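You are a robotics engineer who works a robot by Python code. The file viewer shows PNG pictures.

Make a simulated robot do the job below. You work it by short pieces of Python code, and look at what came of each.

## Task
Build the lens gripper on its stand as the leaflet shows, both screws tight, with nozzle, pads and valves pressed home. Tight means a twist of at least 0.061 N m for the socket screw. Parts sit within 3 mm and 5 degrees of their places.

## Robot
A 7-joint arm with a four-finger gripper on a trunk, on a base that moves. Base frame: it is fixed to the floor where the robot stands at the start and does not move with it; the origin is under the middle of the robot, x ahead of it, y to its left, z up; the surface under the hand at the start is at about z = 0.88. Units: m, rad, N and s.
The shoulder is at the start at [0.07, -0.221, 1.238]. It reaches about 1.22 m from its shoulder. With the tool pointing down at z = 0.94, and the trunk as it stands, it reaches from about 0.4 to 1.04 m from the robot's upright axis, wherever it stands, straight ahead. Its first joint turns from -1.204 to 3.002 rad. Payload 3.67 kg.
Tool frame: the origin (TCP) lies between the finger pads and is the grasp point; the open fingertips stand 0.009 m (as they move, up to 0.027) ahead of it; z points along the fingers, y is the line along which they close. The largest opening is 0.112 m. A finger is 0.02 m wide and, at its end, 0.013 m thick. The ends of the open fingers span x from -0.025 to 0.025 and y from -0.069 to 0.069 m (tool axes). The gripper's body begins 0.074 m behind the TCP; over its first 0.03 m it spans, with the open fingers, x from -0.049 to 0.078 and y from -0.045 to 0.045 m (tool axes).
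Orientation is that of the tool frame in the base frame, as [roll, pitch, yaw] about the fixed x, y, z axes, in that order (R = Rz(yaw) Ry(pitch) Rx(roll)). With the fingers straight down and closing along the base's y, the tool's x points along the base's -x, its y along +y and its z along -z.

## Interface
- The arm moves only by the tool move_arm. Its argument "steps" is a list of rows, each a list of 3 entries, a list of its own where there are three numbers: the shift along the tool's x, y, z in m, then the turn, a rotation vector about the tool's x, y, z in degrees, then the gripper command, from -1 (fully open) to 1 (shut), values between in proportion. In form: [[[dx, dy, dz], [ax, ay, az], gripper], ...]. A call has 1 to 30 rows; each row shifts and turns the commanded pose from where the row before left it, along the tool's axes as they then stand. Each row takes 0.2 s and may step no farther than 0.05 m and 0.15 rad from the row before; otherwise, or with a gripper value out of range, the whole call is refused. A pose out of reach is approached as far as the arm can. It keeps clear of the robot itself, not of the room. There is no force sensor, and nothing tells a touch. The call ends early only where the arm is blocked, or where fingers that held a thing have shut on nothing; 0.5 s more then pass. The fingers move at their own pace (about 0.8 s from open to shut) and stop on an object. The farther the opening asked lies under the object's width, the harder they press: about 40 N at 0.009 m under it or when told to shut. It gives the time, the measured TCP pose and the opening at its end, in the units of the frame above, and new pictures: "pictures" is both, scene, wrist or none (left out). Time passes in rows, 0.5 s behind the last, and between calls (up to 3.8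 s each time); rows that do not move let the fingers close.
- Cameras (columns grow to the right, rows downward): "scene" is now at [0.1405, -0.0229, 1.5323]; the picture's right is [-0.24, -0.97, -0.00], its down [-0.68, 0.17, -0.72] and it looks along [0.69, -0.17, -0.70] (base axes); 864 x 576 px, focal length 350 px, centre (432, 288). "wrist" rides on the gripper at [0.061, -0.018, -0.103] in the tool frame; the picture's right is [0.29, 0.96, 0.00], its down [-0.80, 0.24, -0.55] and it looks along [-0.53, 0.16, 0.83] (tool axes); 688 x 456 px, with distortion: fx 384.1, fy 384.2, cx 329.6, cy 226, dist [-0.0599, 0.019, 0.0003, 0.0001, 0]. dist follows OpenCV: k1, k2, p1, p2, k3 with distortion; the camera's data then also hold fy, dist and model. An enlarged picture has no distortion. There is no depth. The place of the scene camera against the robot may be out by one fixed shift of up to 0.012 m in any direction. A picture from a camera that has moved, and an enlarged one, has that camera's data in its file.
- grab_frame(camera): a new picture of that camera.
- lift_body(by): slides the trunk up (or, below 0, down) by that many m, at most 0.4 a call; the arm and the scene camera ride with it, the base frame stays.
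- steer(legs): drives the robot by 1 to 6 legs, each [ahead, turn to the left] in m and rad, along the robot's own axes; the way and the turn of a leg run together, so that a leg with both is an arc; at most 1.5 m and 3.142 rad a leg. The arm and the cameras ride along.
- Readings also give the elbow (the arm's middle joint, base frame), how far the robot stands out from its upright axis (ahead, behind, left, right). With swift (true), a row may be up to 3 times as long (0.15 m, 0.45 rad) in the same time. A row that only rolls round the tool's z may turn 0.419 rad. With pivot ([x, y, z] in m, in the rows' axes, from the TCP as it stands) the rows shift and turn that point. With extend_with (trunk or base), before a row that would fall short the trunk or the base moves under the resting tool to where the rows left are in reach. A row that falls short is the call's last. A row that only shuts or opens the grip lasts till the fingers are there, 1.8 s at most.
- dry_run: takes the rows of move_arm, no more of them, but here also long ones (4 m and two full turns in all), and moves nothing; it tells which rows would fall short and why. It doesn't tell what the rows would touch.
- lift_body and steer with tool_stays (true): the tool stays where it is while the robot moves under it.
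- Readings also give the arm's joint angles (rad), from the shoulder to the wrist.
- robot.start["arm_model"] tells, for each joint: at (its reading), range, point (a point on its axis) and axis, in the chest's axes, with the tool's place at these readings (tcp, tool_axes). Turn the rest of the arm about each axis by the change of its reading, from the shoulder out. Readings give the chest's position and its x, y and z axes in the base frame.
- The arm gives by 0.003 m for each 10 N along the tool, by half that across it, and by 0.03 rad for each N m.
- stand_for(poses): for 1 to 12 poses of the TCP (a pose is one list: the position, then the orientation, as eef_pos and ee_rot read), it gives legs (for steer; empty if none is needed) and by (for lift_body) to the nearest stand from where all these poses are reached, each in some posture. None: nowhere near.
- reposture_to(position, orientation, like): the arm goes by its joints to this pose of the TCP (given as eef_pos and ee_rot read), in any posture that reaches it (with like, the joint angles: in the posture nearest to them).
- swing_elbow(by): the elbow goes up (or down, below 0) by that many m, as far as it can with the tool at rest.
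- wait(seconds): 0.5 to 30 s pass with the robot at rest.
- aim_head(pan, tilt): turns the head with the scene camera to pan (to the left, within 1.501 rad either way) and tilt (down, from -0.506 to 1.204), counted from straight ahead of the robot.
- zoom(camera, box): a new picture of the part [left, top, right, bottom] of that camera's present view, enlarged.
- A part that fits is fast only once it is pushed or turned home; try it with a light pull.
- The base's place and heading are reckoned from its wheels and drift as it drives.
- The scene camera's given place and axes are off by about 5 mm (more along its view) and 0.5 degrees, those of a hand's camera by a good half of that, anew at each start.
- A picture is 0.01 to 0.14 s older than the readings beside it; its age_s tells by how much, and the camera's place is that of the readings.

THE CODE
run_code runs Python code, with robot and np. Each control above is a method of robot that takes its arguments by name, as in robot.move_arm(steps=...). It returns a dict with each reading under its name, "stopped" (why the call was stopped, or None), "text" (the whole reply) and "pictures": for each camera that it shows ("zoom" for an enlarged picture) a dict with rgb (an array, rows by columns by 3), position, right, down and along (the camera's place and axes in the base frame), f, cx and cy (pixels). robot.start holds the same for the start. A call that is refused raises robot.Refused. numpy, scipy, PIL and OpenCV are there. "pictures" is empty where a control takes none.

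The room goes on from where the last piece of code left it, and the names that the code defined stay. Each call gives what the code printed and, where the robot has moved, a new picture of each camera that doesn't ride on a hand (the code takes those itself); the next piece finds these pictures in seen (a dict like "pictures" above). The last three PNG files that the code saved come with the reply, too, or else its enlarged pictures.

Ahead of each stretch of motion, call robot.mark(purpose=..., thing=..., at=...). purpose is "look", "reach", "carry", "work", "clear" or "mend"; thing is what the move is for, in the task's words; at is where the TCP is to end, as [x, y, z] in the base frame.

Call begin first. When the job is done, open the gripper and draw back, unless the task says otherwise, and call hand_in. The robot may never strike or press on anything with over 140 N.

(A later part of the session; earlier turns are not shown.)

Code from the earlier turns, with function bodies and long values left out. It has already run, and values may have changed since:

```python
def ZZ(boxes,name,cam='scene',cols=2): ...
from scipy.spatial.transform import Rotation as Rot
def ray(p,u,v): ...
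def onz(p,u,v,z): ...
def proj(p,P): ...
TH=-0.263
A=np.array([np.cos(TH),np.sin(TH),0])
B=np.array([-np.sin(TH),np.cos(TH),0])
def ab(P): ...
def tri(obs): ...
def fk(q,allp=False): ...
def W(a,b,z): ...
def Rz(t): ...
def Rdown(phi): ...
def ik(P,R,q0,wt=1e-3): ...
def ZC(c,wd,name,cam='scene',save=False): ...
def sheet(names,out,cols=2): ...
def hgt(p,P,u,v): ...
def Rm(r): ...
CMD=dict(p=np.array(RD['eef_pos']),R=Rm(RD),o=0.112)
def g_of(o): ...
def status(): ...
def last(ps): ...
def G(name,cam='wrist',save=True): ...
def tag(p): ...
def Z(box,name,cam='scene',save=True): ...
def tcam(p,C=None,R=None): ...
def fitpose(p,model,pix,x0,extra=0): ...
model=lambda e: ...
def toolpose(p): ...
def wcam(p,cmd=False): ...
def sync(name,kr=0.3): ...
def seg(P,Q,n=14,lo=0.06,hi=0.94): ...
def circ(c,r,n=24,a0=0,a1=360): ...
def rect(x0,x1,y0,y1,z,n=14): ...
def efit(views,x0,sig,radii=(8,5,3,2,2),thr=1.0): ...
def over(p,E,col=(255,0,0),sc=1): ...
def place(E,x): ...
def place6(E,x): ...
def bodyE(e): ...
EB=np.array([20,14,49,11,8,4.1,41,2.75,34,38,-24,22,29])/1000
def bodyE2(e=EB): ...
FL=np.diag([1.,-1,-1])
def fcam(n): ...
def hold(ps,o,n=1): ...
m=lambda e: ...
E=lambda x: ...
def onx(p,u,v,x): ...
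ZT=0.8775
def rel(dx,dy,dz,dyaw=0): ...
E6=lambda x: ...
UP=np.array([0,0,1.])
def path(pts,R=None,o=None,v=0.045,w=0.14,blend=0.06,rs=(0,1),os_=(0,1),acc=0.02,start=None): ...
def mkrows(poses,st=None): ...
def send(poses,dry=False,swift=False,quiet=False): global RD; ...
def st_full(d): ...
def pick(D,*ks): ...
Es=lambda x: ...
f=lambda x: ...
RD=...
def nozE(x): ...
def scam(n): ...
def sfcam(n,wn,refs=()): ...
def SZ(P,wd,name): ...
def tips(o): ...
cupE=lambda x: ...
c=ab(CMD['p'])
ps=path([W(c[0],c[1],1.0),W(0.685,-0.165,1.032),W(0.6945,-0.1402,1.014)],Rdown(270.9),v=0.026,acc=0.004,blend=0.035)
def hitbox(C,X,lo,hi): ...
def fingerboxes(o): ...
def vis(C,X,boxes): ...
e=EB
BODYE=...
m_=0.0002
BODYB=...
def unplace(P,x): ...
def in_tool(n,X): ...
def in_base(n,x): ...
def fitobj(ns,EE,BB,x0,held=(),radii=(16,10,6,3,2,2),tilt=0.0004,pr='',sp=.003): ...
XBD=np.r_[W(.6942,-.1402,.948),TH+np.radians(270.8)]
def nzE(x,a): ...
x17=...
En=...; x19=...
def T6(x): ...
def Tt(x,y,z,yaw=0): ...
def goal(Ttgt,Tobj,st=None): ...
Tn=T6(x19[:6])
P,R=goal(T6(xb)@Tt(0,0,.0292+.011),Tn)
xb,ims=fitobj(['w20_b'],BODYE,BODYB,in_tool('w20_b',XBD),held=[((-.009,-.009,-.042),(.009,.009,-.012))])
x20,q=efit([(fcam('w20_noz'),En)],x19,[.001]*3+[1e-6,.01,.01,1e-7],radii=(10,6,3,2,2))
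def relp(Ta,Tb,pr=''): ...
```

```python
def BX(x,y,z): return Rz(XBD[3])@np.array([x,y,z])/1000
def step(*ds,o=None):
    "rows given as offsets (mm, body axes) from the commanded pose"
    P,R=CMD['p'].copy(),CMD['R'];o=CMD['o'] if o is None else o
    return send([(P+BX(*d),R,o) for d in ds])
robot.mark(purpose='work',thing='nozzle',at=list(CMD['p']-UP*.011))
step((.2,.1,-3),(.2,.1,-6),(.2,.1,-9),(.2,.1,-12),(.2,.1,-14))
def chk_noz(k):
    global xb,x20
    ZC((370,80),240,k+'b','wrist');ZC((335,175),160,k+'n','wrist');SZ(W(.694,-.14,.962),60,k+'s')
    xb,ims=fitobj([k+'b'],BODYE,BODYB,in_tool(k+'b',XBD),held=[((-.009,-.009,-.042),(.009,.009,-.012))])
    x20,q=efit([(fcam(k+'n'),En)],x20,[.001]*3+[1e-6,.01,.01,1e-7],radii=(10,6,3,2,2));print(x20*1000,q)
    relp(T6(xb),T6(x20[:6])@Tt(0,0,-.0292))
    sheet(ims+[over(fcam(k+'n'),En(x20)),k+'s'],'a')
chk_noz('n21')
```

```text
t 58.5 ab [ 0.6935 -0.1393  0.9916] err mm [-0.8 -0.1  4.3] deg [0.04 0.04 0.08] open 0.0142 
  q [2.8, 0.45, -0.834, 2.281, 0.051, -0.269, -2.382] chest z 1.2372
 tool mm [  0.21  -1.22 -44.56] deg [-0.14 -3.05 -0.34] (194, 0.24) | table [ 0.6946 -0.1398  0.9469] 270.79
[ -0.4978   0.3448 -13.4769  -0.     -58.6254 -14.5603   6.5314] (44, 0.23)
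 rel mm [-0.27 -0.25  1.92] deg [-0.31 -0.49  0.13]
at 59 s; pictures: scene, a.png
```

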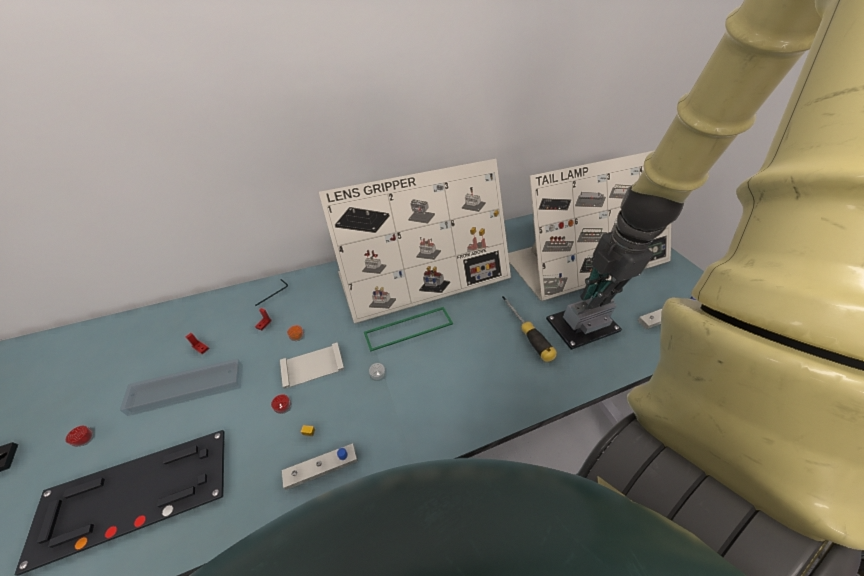

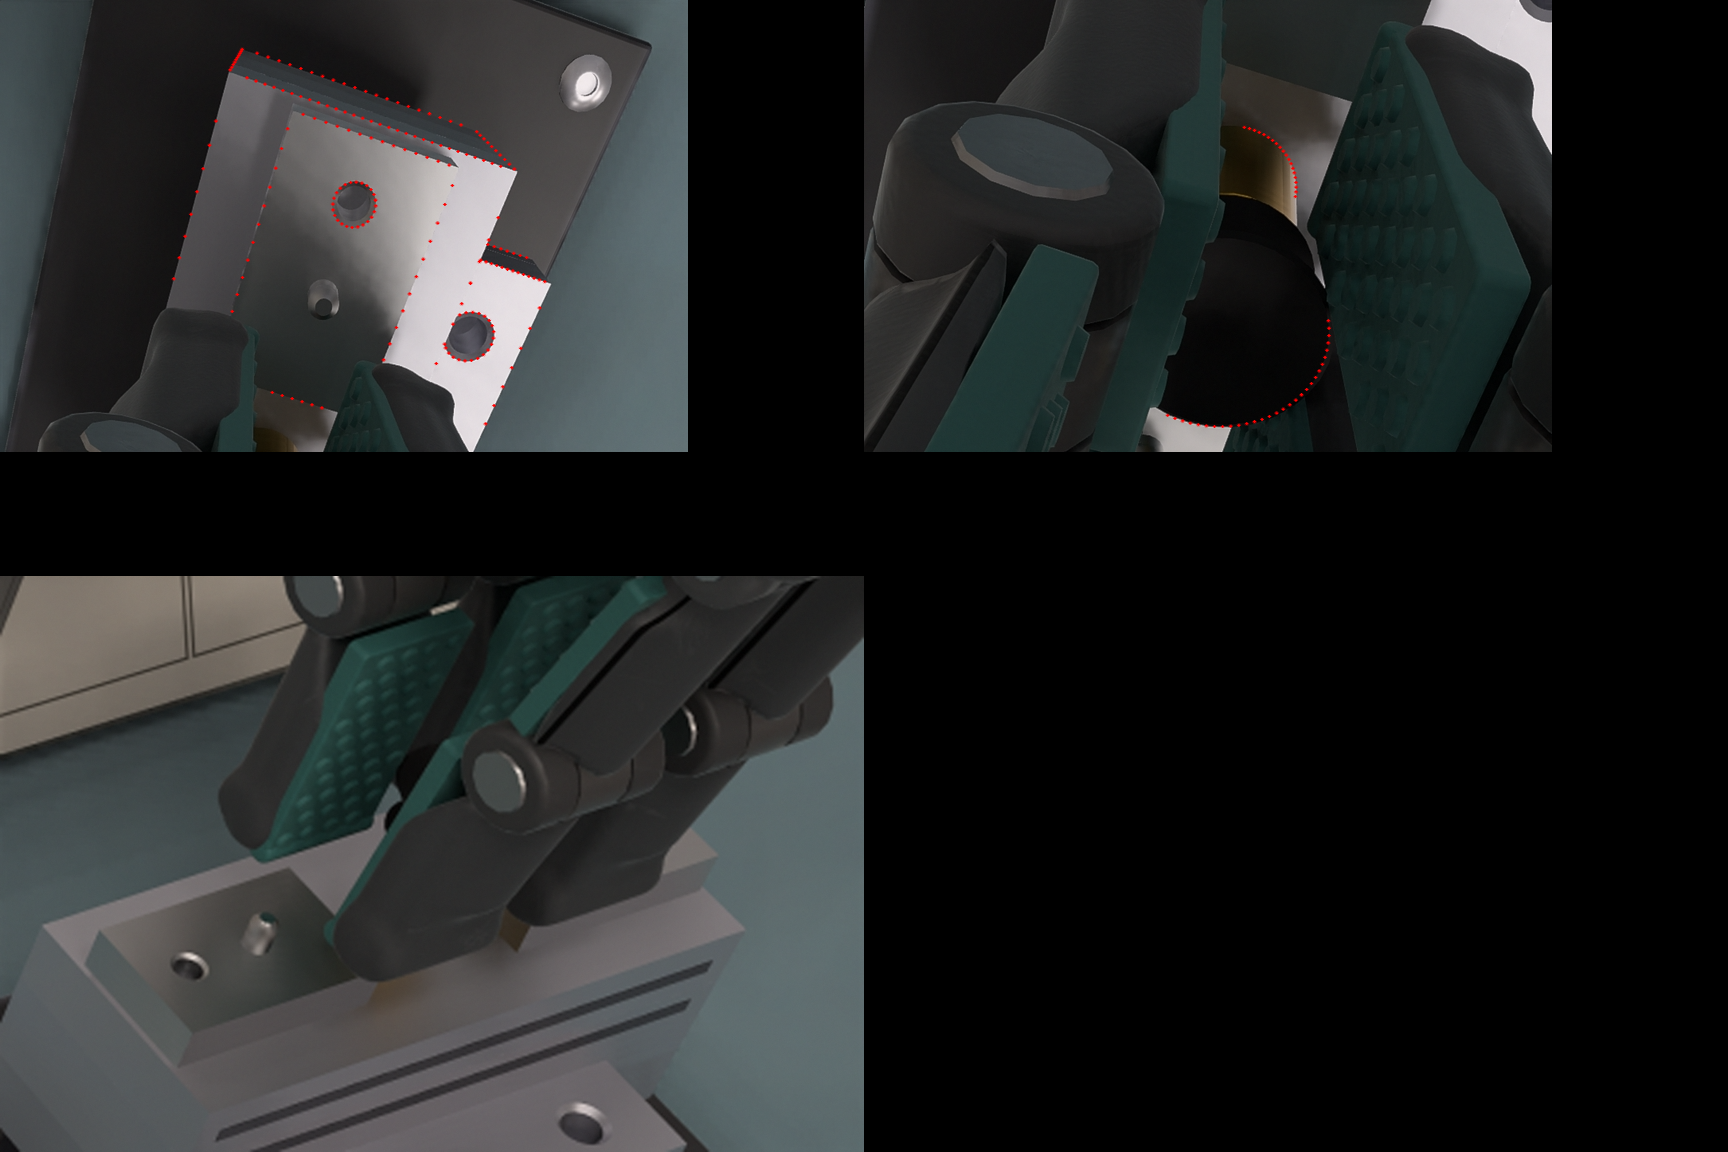

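```python
step((0,0,-2.5),(0,0,-5));chk_noz('n22')
```

```text
t 59.1 ab [ 0.6924 -0.1409  0.9889] err mm [-1.8 -1.7  6.6] deg [-0.13 -0.01  0.19] open 0.0142 
  q [2.796, 0.456, -0.833, 2.279, 0.049, -0.264, -2.381] chest z 1.2382
 tool mm [  0.2   -1.22 -42.17] deg [-0.05 -3.06 -0.22] (191, 0.23) | table [ 0.6938 -0.1402  0.9475] 270.93
[ -0.6301   0.2878 -13.6592  -0.     -58.8194 -17.1241   6.5314] (46, 0.27)
 rel mm [-0.33 -0.18 -0.64] deg [-0.31 -0.76  0.03]
at 59 s; pictures: scene, a.png
```

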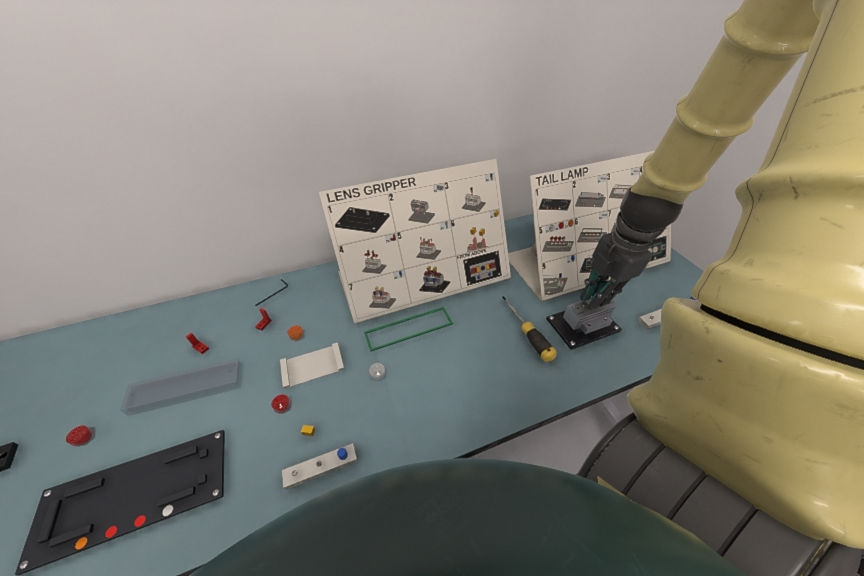

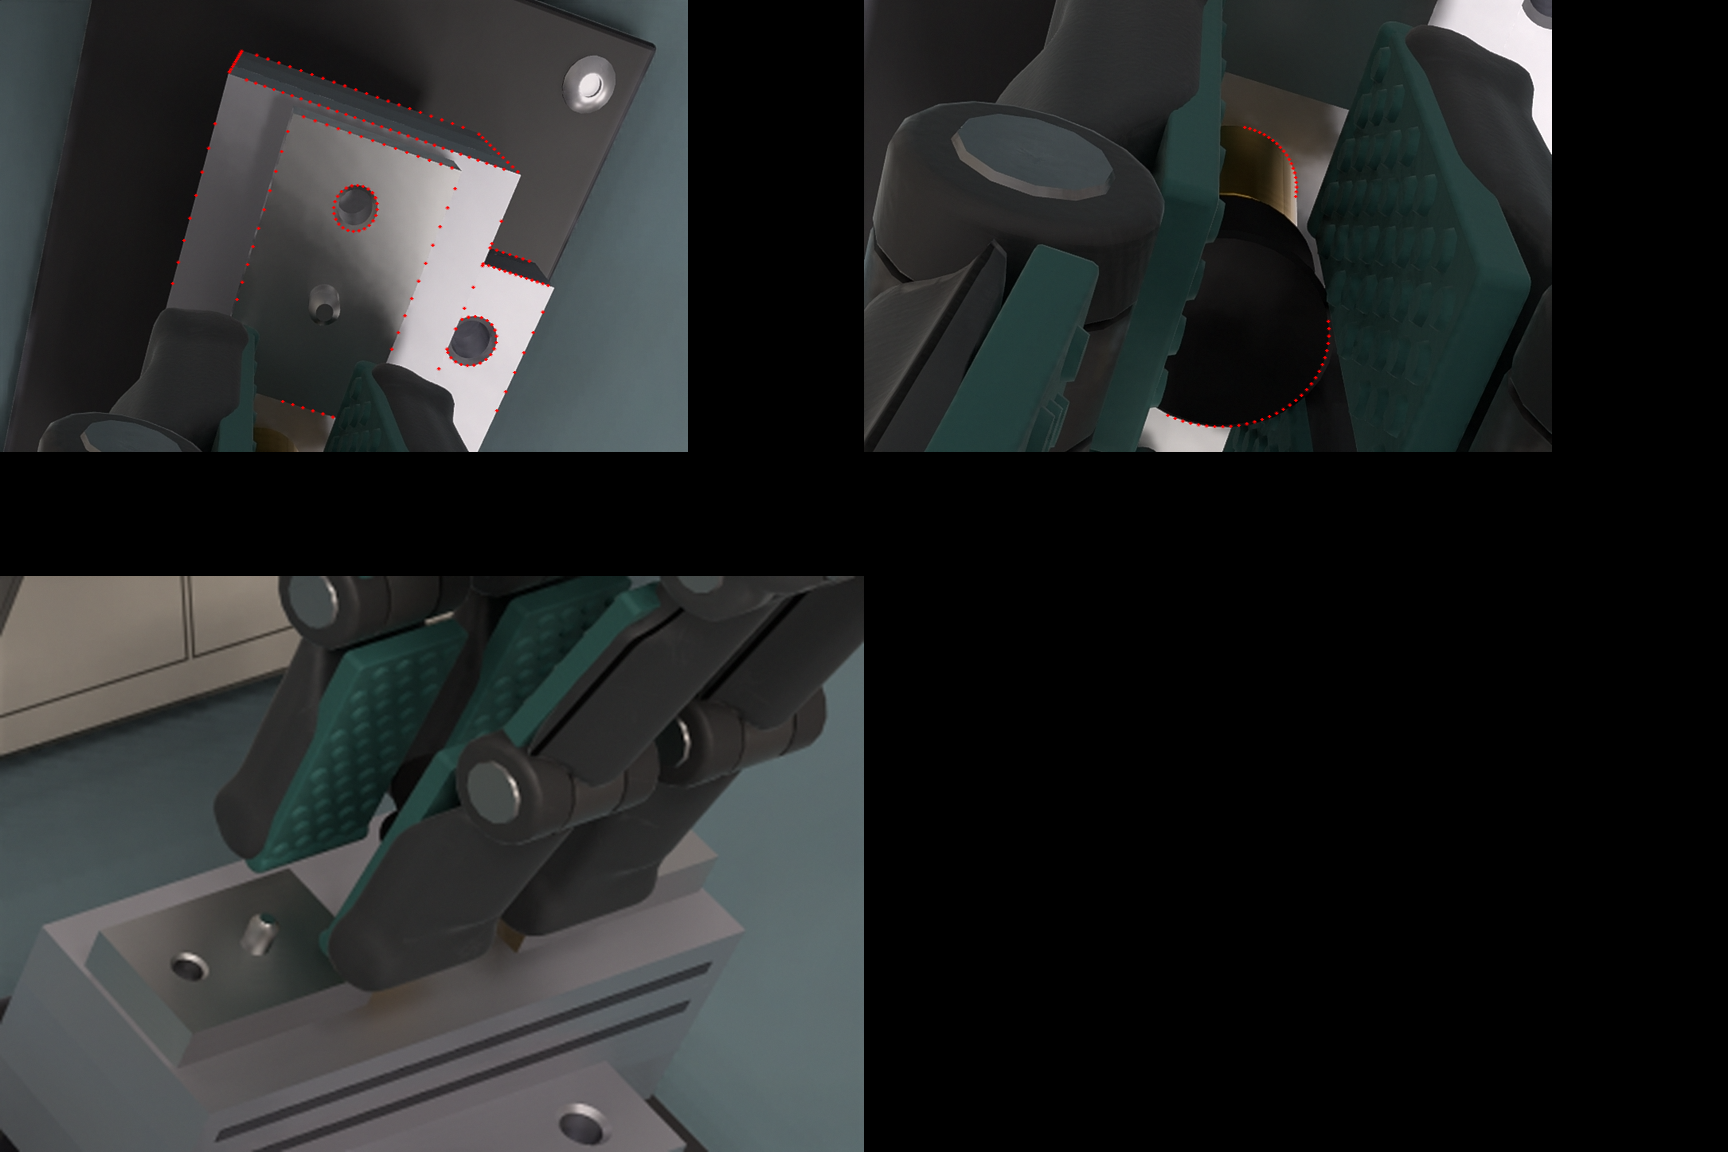

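```python
step((0,0,-3));chk_noz('n23')
step((0,0,5),(0,0,10),(0,0,12.5));chk_noz('n24')
```

```text
t 59.5 ab [ 0.6925 -0.141   0.9888] err mm [-1.7 -1.8  9.5] deg [-0.08 -0.13  0.25] open 0.0142 
  q [2.798, 0.459, -0.834, 2.278, 0.047, -0.264, -2.382] chest z 1.2395
 tool mm [  0.23  -1.25 -42.16] deg [-0.12 -3.16 -0.29] (191, 0.24) | table [ 0.6939 -0.1402  0.9474] 270.9
[ -0.7531   0.234  -13.8285  -0.     -60.2429 -19.724    6.5314] (46, 0.22)
 rel mm [-0.41 -0.23 -0.82] deg [-0.29 -0.84  0.1 ]
t 60.3 ab [ 0.6925 -0.1411  0.9888] err mm [-1.7 -1.9 -3. ] deg [ 0.15 -0.01  0.25] open 0.0142 
  q [2.801, 0.454, -0.834, 2.281, 0.044, -0.271, -2.377] chest z 1.2383
 tool mm [  0.15  -1.42 -42.07] deg [-0.06 -3.04 -0.53] (193, 0.01) | table [ 0.6937 -0.1401  0.9473] 270.92
[ -0.9686   0.1291 -14.137   -0.     -63.0378 -21.3856   6.5314] (47, 0.2)
 rel mm [-0.51 -0.23 -1.21] deg [-0.57 -0.7   0.04]
at 60 s; pictures: scene, a.png
```

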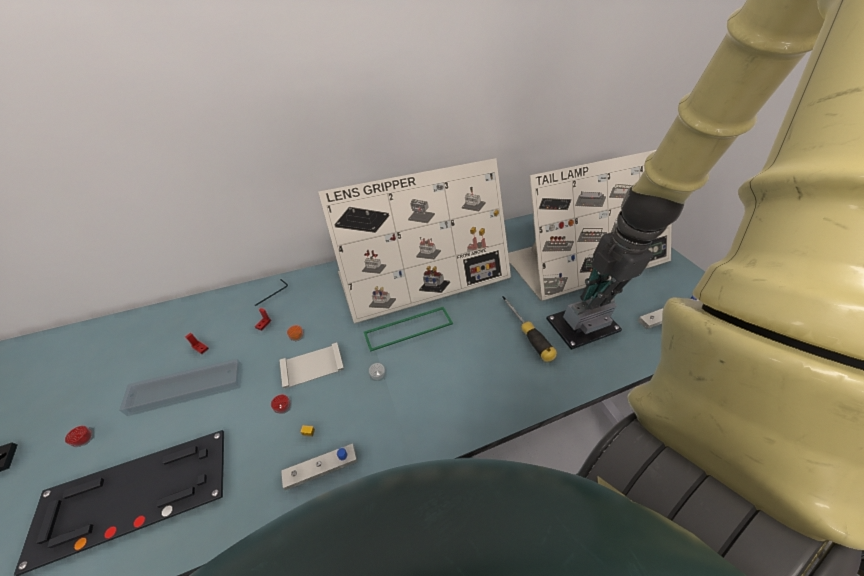

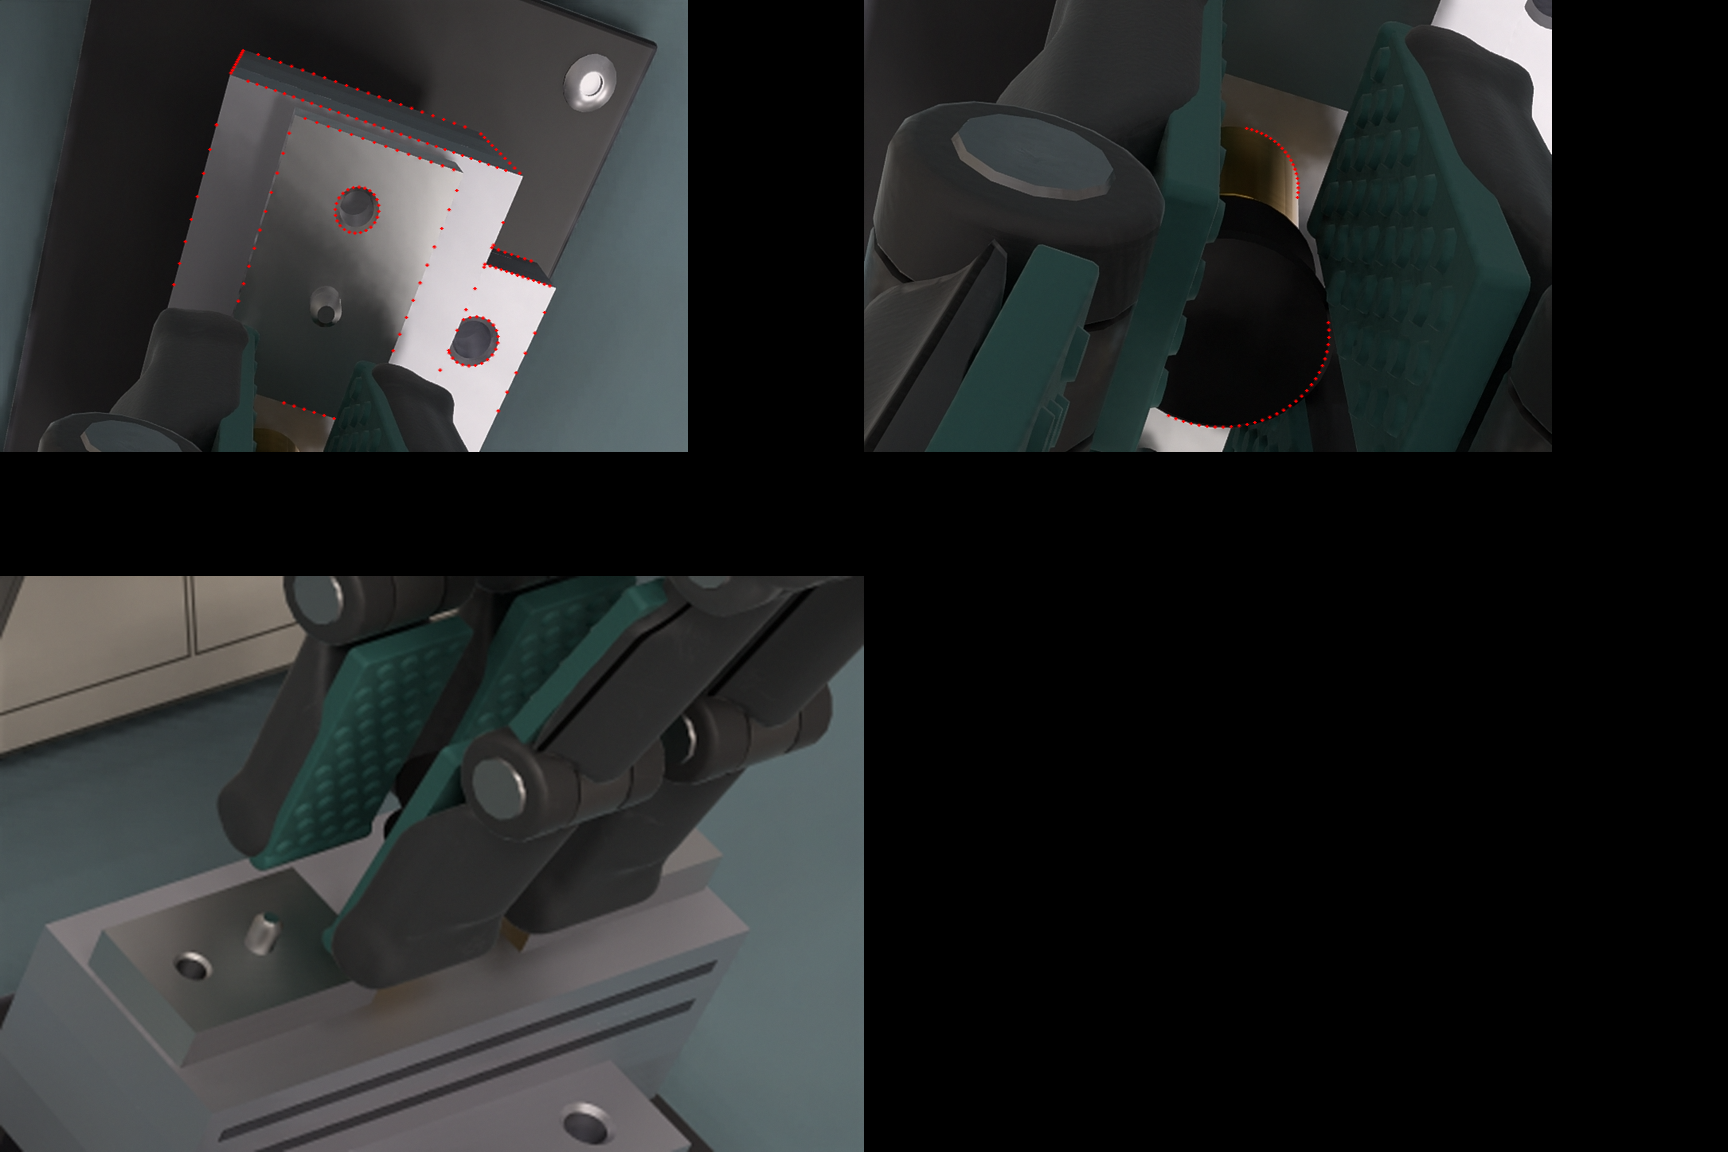

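```python
sheet(['w4_f1','w4_f2','s9_f1','s9_f2'],'a')
p=wcam('w3_f1')
c=onz(p,561,173,ZT);zb=hgt(p,c,520,183);print('base h',zb-ZT)
P={n:onz(p,u,v,zb) for n,(u,v) in dict(cin1=(520,183),cin2=(417,330),cout2=(58,65),hs=(179,38),hp=(321,146),u1=(503,202),u2=(444,149),u3=(443,321)).items()}
ex=P['hs']-P['hp'];ex/=np.linalg.norm(ex);ey=np.cross(UP,ex)
for n,v in P.items(): print(n,np.array([(v-P['hp'])@ex,(v-P['hp'])@ey])*1000)
print(ab(P['hp']),np.degrees(np.arctan2(ex@B,ex@A)),hgt(p,P['u1'],292,266)-ZT,hgt(p,P['u3'],227,410)-ZT)
p=fcam('w3_b2');print(onz(p,1171-864,334,-.0084+.014),onz(p,1168-864,320,-.0084+.008),onz(fcam('w3_body'),327,367,-.0084+.008))
```

```text
base h 0.007901151602435208
cin1 [-14.1371  -8.9514]
cin2 [-12.5517   9.1324]
cout2 [18.9612  8.9803]
hs [12.0396  0.    ]
hp [0. 0.]
u1 [-13.6988  -6.4929]
u2 [-8.0374 -7.0112]
u3 [-14.0004   6.7432]
[0.9404 0.6888 0.8854] -141.3121550576895 0.039248755516263056 0.03942046202099936
[0.0288 0.0002 0.0056] [ 0.0284 -0.0001 -0.0004] [-0.0299  0.0001 -0.0004]
at 60 s; pictures: a.png
```

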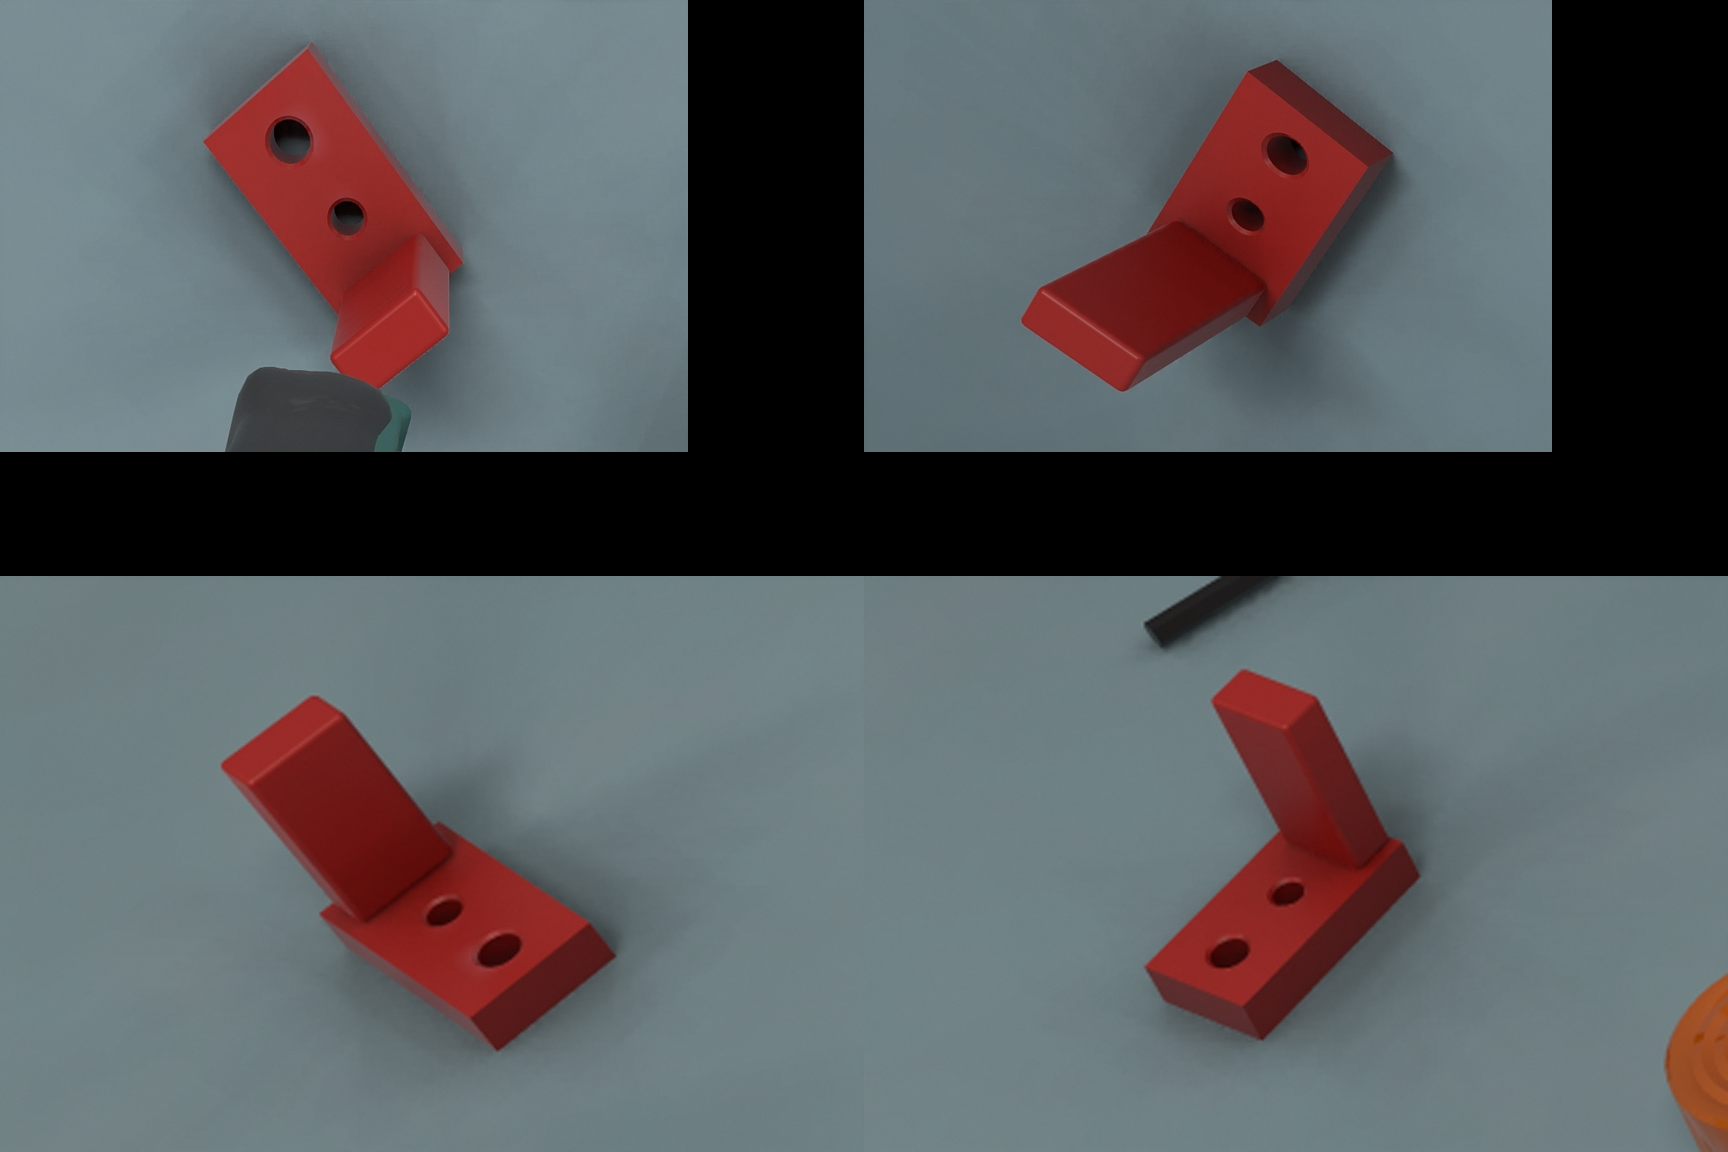

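```python
def boxE(x0,x1,y0,y1,z0,z1,n=12):
    return np.vstack([rect(x0,x1,y0,y1,z1,n),rect(x0,x1,y0,y1,z0,n)]+[seg((x,y,z0),(x,y,z1),max(4,int((z1-z0)/.002))) for x in(x0,x1) for y in(y0,y1)])
def finE(d): return np.vstack([boxE(d[0],d[1],-d[2],d[2],0,d[3],16),boxE(d[0],d[4],-d[5],d[5],d[3],d[6],8),circ((0,0,d[3]),d[7],16),circ((.012,0,d[3]),d[8],16)])
def finB(d): return [((d[0]+m_,-d[2]+m_,0),(d[1]-m_,d[2]-m_,d[3]-m_)),((d[0]+m_,-d[5]+m_,0),(d[4]-m_,d[5]-m_,d[6]-m_))]
dF=np.array([-14,19,9,8,-7,7,40,2.6,3.1])/1000
def frompts(p,hp,hs):
    a_=onz(p,*hp,ZT+.008);b_=onz(p,*hs,ZT+.008);return np.r_[a_[:2],ZT,np.arctan2(*(b_-a_)[[1,0]])]
X1=frompts(wcam('w4_f1'),(347,218),(289,141));X2=frompts(wcam('w4_f2'),(382,216),(422,155));X3=np.r_[P['hp'][:2],ZT,X1[3]]
V=[]
for k,(n,X) in enumerate([('w4_f1',X1),('w4_f2',X2),('w3_f1',X3)]):
    p=wcam(n);m=vis(unplace(p['position'],np.r_[X,0,0]),finE(dF)[:,0],finB(dF))
    V.append((p,(lambda m,k:lambda x:place(finE(x[:9])[m],x[9+4*k:13+4*k]))(m,k)))
xx,q=efit(V,np.r_[dF,X1,X2,X3],[.0005]*9+[.002,.002,.0003,.03]*3,radii=(10,8,5,3,2,2));print(xx[:9]*1000,q)
for k in(9,13,17): print(ab(xx[k:k+3]),np.degrees(xx[k+3]-TH)%360)
XF1=xx[9:13].copy();XF2=xx[13:17].copy()
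sheet([over(p,E(xx)) for p,E in V]+['w4_k2'],'a');sheet(['s9_key','s9_pad'],'b')
```

```text
Traceback (most recent call last):
  File "code18", line 29, in efit
    x=least_squares(lambda x:np.r_[f(x)*w,(x-x0)/sig],x,x_scale=sig).x
      ~~~~~~~~~~~~~^^^^^^^^^^^^^^^^^^^^^^^^^^^^^^^^^^^^^^^^^^^^^^^^^
  File "code18", line 29, in <lambda>
    x=least_squares(lambda x:np.r_[f(x)*w,(x-x0)/sig],x,x_scale=sig).x
                                   ~^^^
  File "code18", line 26, in f
    def f(x): return np.concatenate([(((proj(p,E(x)[:,0])-tg)*n).sum(1))[ok] for (p,E),(tg,n,ok) in zip(views,T)])
                                               ~^^^
  File "code53", line 12, in <lambda>
    V.append((p,(lambda m,k:lambda x:place(finE(x[:9])[m],x[9+4*k:13+4*k]))(m,k)))
                                           ~~~~~~~~~~~^^^
IndexError: boolean index did not match indexed array along axis 0; size of axis is 300 but size of corresponding boolean axis is 304
at 60 s; pictures: none, as the robot has not moved
```

```python
def boxE(x0,x1,y0,y1,z0,z1,n=12,nv=5):
    return np.vstack([rect(x0,x1,y0,y1,z1,n),rect(x0,x1,y0,y1,z0,n)]+[seg((x,y,z0),(x,y,z1),nv) for x in(x0,x1) for y in(y0,y1)])
def finE(d): return np.vstack([boxE(d[0],d[1],-d[2],d[2],0,d[3],16),boxE(d[9],d[4],-d[5],d[5],d[3],d[6],8,14),circ((0,0,d[3]),d[7],16),circ((.012,0,d[3]),d[8],16)])
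dF=np.array([-14,19,9,8,-7,7,40,2.6,3.1,-14])/1000
V=[]
for k,(n,X) in enumerate([('w4_f1',X1),('w4_f2',X2),('w3_f1',X3)]):
    p=wcam(n);m=vis(unplace(p['position'],np.r_[X,0,0]),finE(dF)[:,0],finB(dF))
    V.append((p,(lambda m,k:lambda x:place(finE(x[:10])[m],x[10+4*k:14+4*k]))(m,k)))
xx,q=efit(V,np.r_[dF,X1,X2,X3],[.0005]*10+[.002,.002,.0002,.03]*3,radii=(10,8,5,3,2,2));print(xx[:10]*1000,q)
for k in(10,14,18): print(ab(xx[k:k+3]),np.degrees(xx[k+3]-TH)%360)
XF1=xx[10:14].copy();XF2=xx[14:18].copy()
sheet([over(p,E(xx)) for p,E in V]+['w4_k2'],'a');sheet(['s9_key','s9_pad'],'b')
```

```text
[-14.5136  18.6871   9.0411   8.0348  -7.7002   6.8147  39.926    2.3312   2.8502 -14.2143] (568, 0.26)
[0.9415 0.6906 0.8776] 218.8335097146303
[0.9636 0.5553 0.8775] 136.16141128137005
[0.9402 0.6885 0.8774] 218.72839697589927
at 60 s; pictures: a.png, b.png
```

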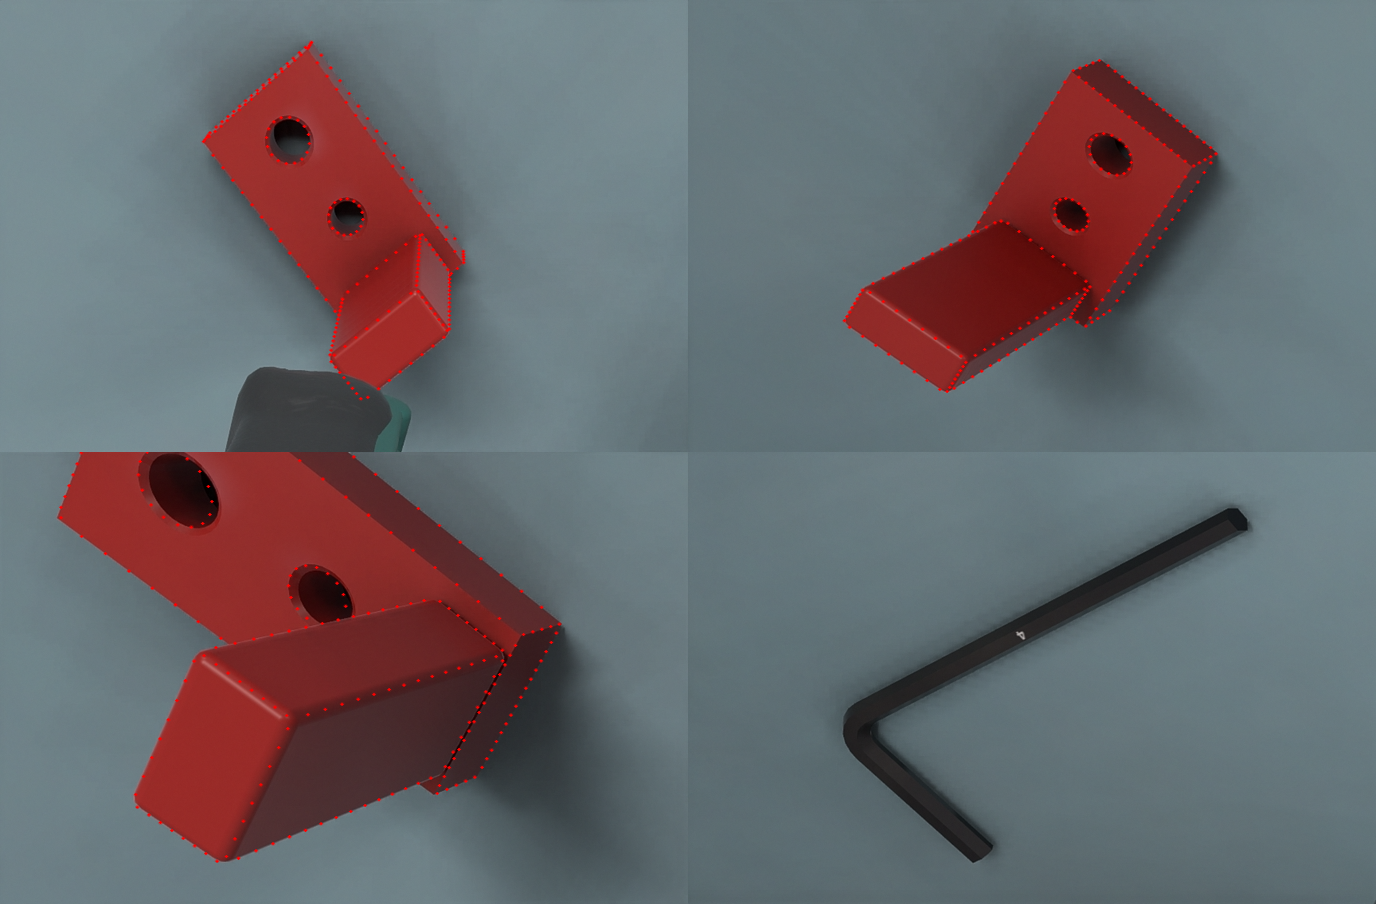

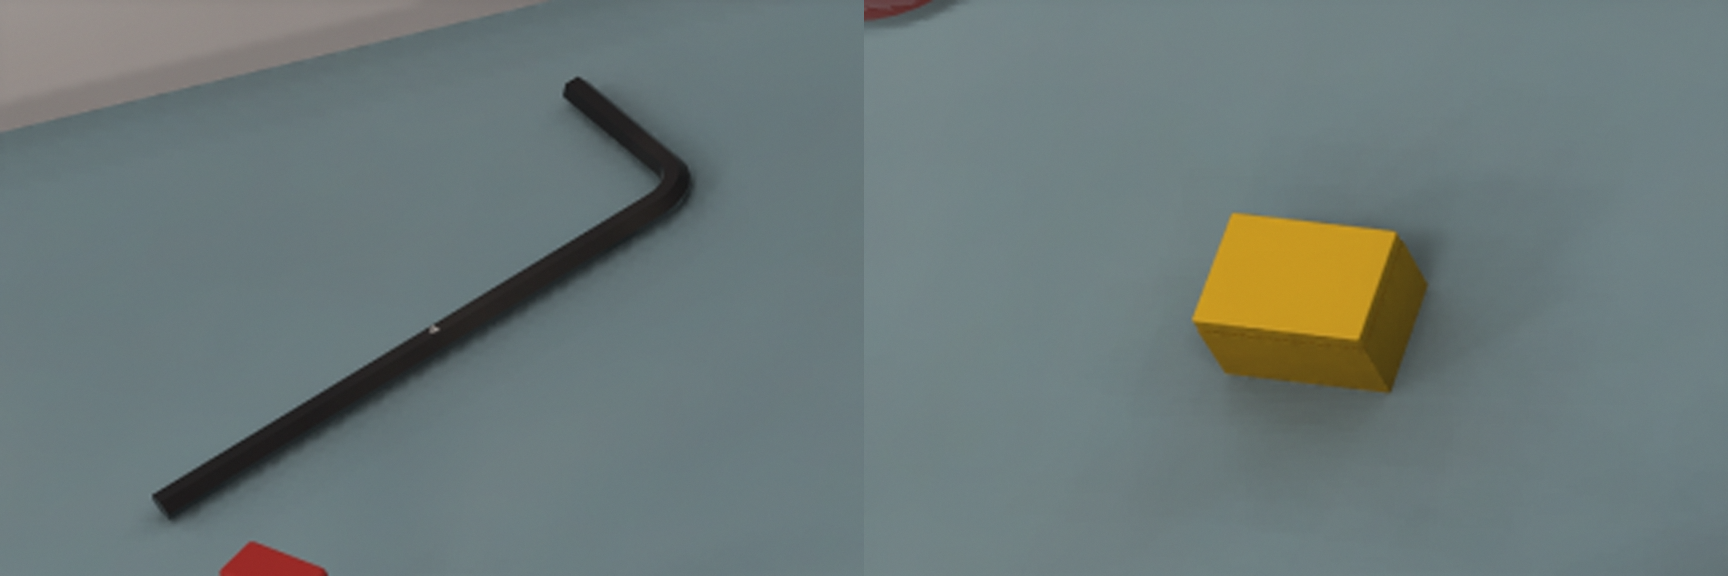

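```python
dF=np.array([-14.4,18.85,9,8,-7.55,6.85,39.95,2.7,3.25,-14.2])/1000
FINE=finE(dF);FINB=finB(dF)
XF1[:2]=W(.9408,.6895,0)[:2]
def deg(X): return np.degrees(X[3]-TH)%360
tg=place(np.array([-.026,0,.04+.014]),XF1)
robot.mark(purpose='reach',thing='red finger',at=list(tg))
ps=[(CMD['p']-UP*0.002,CMD['R'],0.034)];ps=hold(ps,0.034,1)
c=ab(CMD['p'])
ps+=path([W(c[0],c[1],1.05),W(0.79,0.15,1.04),tg+UP*.075,tg+UP*.024],Rdown(deg(XF1)),0.034,start=last(ps),rs=(.03,.9),blend=0.06,v=.049)
print(len(ps));send(ps);G('w25');ZC((355,115),200,'w25_z','wrist')
xf,ims=fitobj(['w25_z'],FINE,FINB,in_tool('w25_z',XF1),radii=(20,14,8,5,3,2,2));SZ(W(.694,-.14,.95),66,'s25');sheet(ims+['s25'],'a')
```

```text
26
t 66.8 ab [0.9623 0.7048 0.9564] err mm [ 1.2 -1.   0.8] deg [ 0.22 -0.04  0.28] open 0.034 
  q [2.15, -0.265, 0.489, 1.37, -0.374, -0.813, 0.243] chest z 1.2377
 tool mm [ 26.09  -2.12 -79.15] deg [-0.52  0.1  -0.14] (166, 0.46) | table [0.9408 0.6905 0.8767] 218.6
at 67 s; pictures: scene, w25.png, a.png
```

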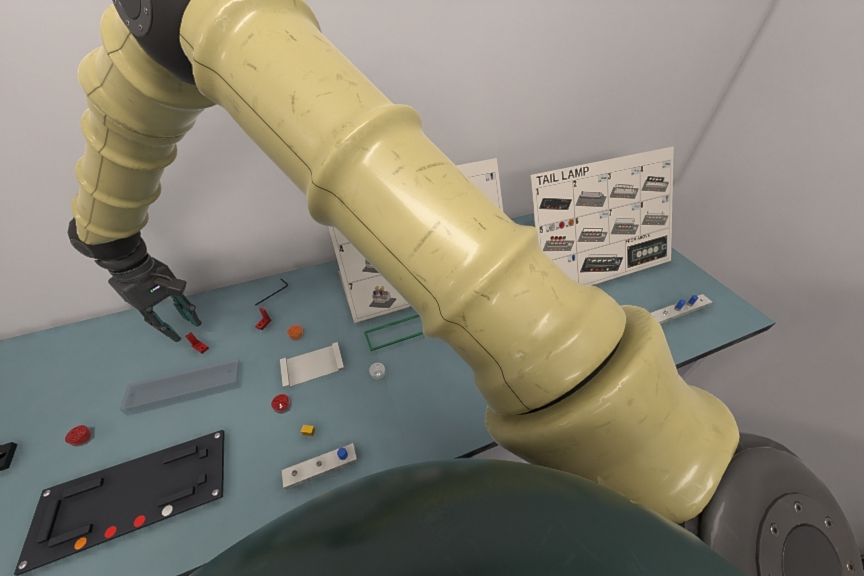

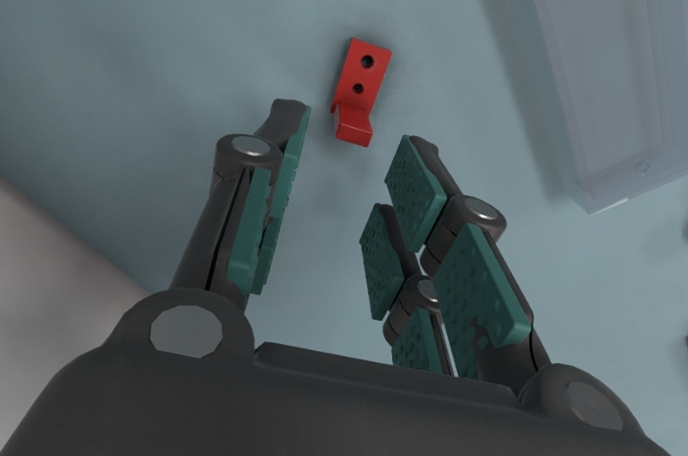

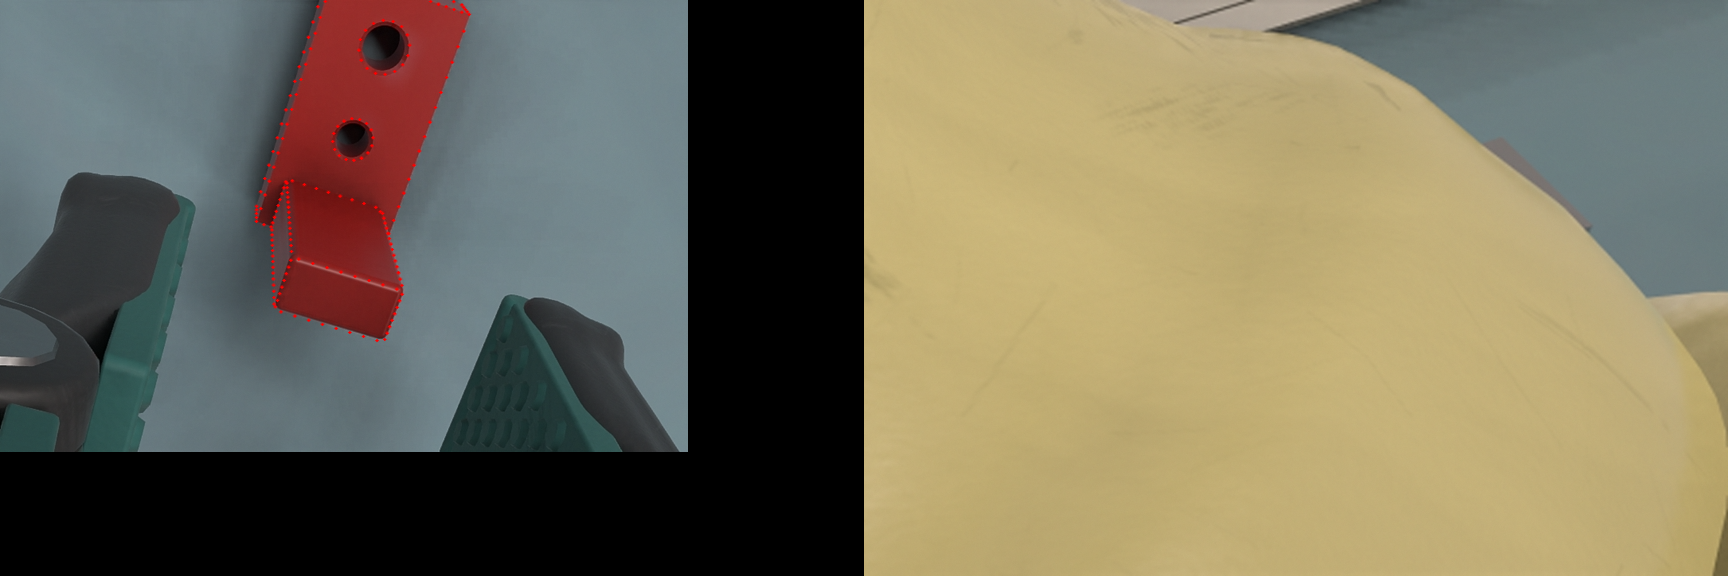

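```python
P,R=goal(T6(xf),Tt(.026,.00015,-.0525))
send(hold(path([P],R,0.024,v=.02),0.,2))
ZC((365,110),220,'w26_z','wrist')
xf,ims=fitobj(['w26_z'],FINE,FINB,np.array([.026,0,-.0525,0,0,0]),tilt=.01);SZ(XF1[:3]+UP*.03,66,'s26');sheet(ims+['s26'],'a')
```

```text
t 68.5 ab [0.9599 0.7072 0.9299] err mm [ 0.1 -0.3  1.1] deg [-0.01  0.03  0.23] open 0.0142 
  q [2.105, -0.271, 0.49, 1.354, -0.414, -0.801, 0.281] chest z 1.2388
 tool mm [ 25.61  -0.06 -51.51] deg [ 0.61 -0.27  0.03] (127, 0.22) | table [0.9401 0.6909 0.8785] 219.13
at 69 s; pictures: scene, a.png
```

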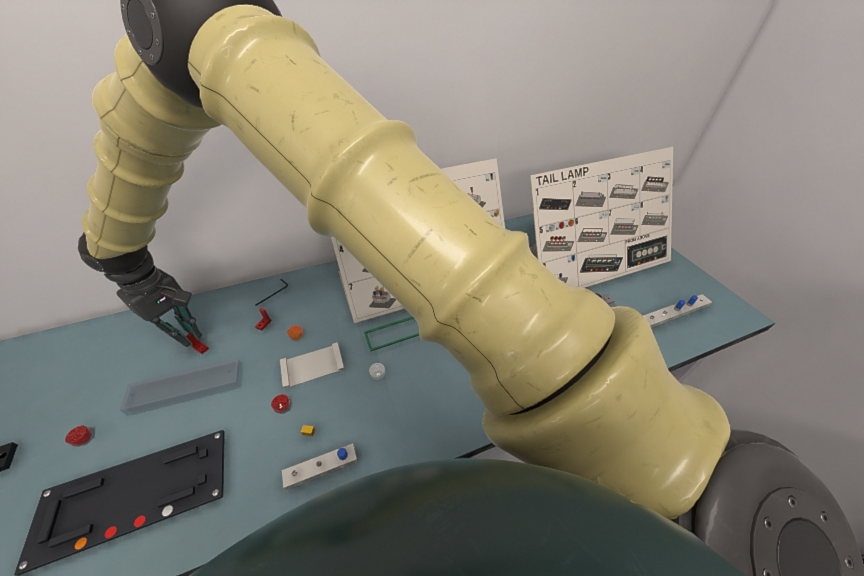

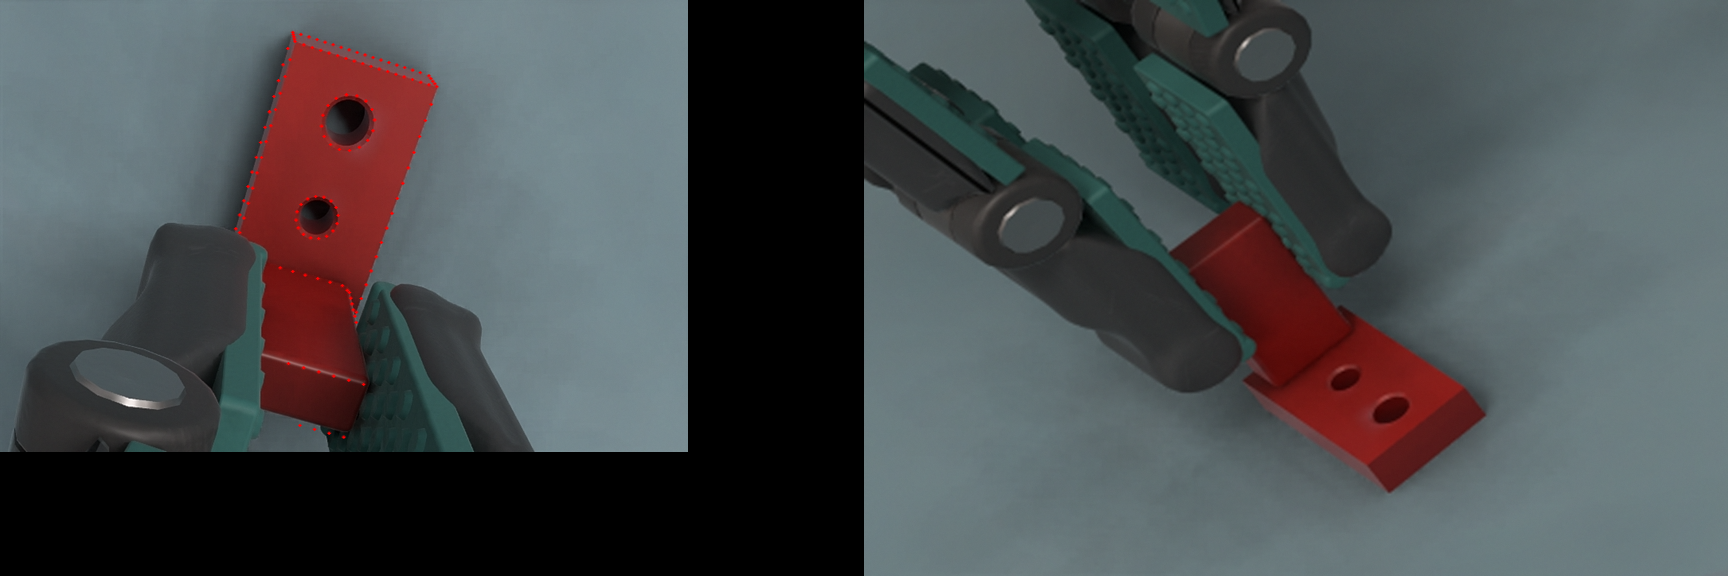

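```python
def Tb(X): return T6(np.r_[X[:4],0,0])
def absgoal(Ttgt,Tobj):
    D=Ttgt@np.linalg.inv(Tobj);return D[:3,3],D[:3,:3]@FL
P,R=absgoal(Tb(XBD)@Tt(.029,0,.008+.012),T6(xf))
robot.mark(purpose='carry',thing='red finger',at=list(P-UP*.012))
ps=path([CMD['p']+UP*.09,W(0.78,0.15,1.06),P+UP*.045,P],R,rs=(.05,.9),blend=0.05,v=.049,acc=.014)
print(len(ps));send(ps)
def heldB(x,BB): return [(place6(np.array(lo),x)-.0012,place6(np.array(hi),x)+.0012) for lo,hi in BB]
NOZB=[((-.0095,-.0095,0),(.0095,.0095,.03))]
def chk_fin(k,side=1,extra=()):
    global xb,xf
    ZC((365,110),220,k+'f','wrist');ZC((370,110),340,k+'b','wrist');SZ(W(.694,-.14,.965),66,k+'s')
    xf,i1=fitobj([k+'f'],FINE,FINB,xf,tilt=.002,pr='finger')
    xb,i2=fitobj([k+'b'],BODYE,BODYB+NOZB+list(extra),in_tool(k+'b',XBD),held=heldB(xf,FINB),pr='body')
    relp(T6(xb)@Tt(side*.029,0,.008,0 if side>0 else np.pi),T6(xf));sheet(i1+i2+[k+'s'],'a')
chk_fin('f27')
```

```text
26
t 74.5 ab [ 0.6939 -0.142   1.0187] err mm [-0.5  1.6 -0.8] deg [ 0.26  0.31 -0.03] open 0.0142 
  q [2.883, 0.454, -0.82, 2.258, -0.265, -0.387, -2.059] chest z 1.2384
finger tool mm [ 25.61  -0.03 -51.68] deg [ 0.54 -0.26  0.05] (125, 0.2) | table [ 0.6941 -0.1682  0.9672] 270.71
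body tool mm [ -2.67   0.05 -71.35] deg [ 0.65 -0.01 -0.18] (180, 0.24) | table [ 0.6941 -0.1398  0.9477] 270.81
 rel mm [-0.67 -0.41 11.59] deg [-0.25  0.23 -0.1 ]
at 74 s; pictures: scene, a.png
```

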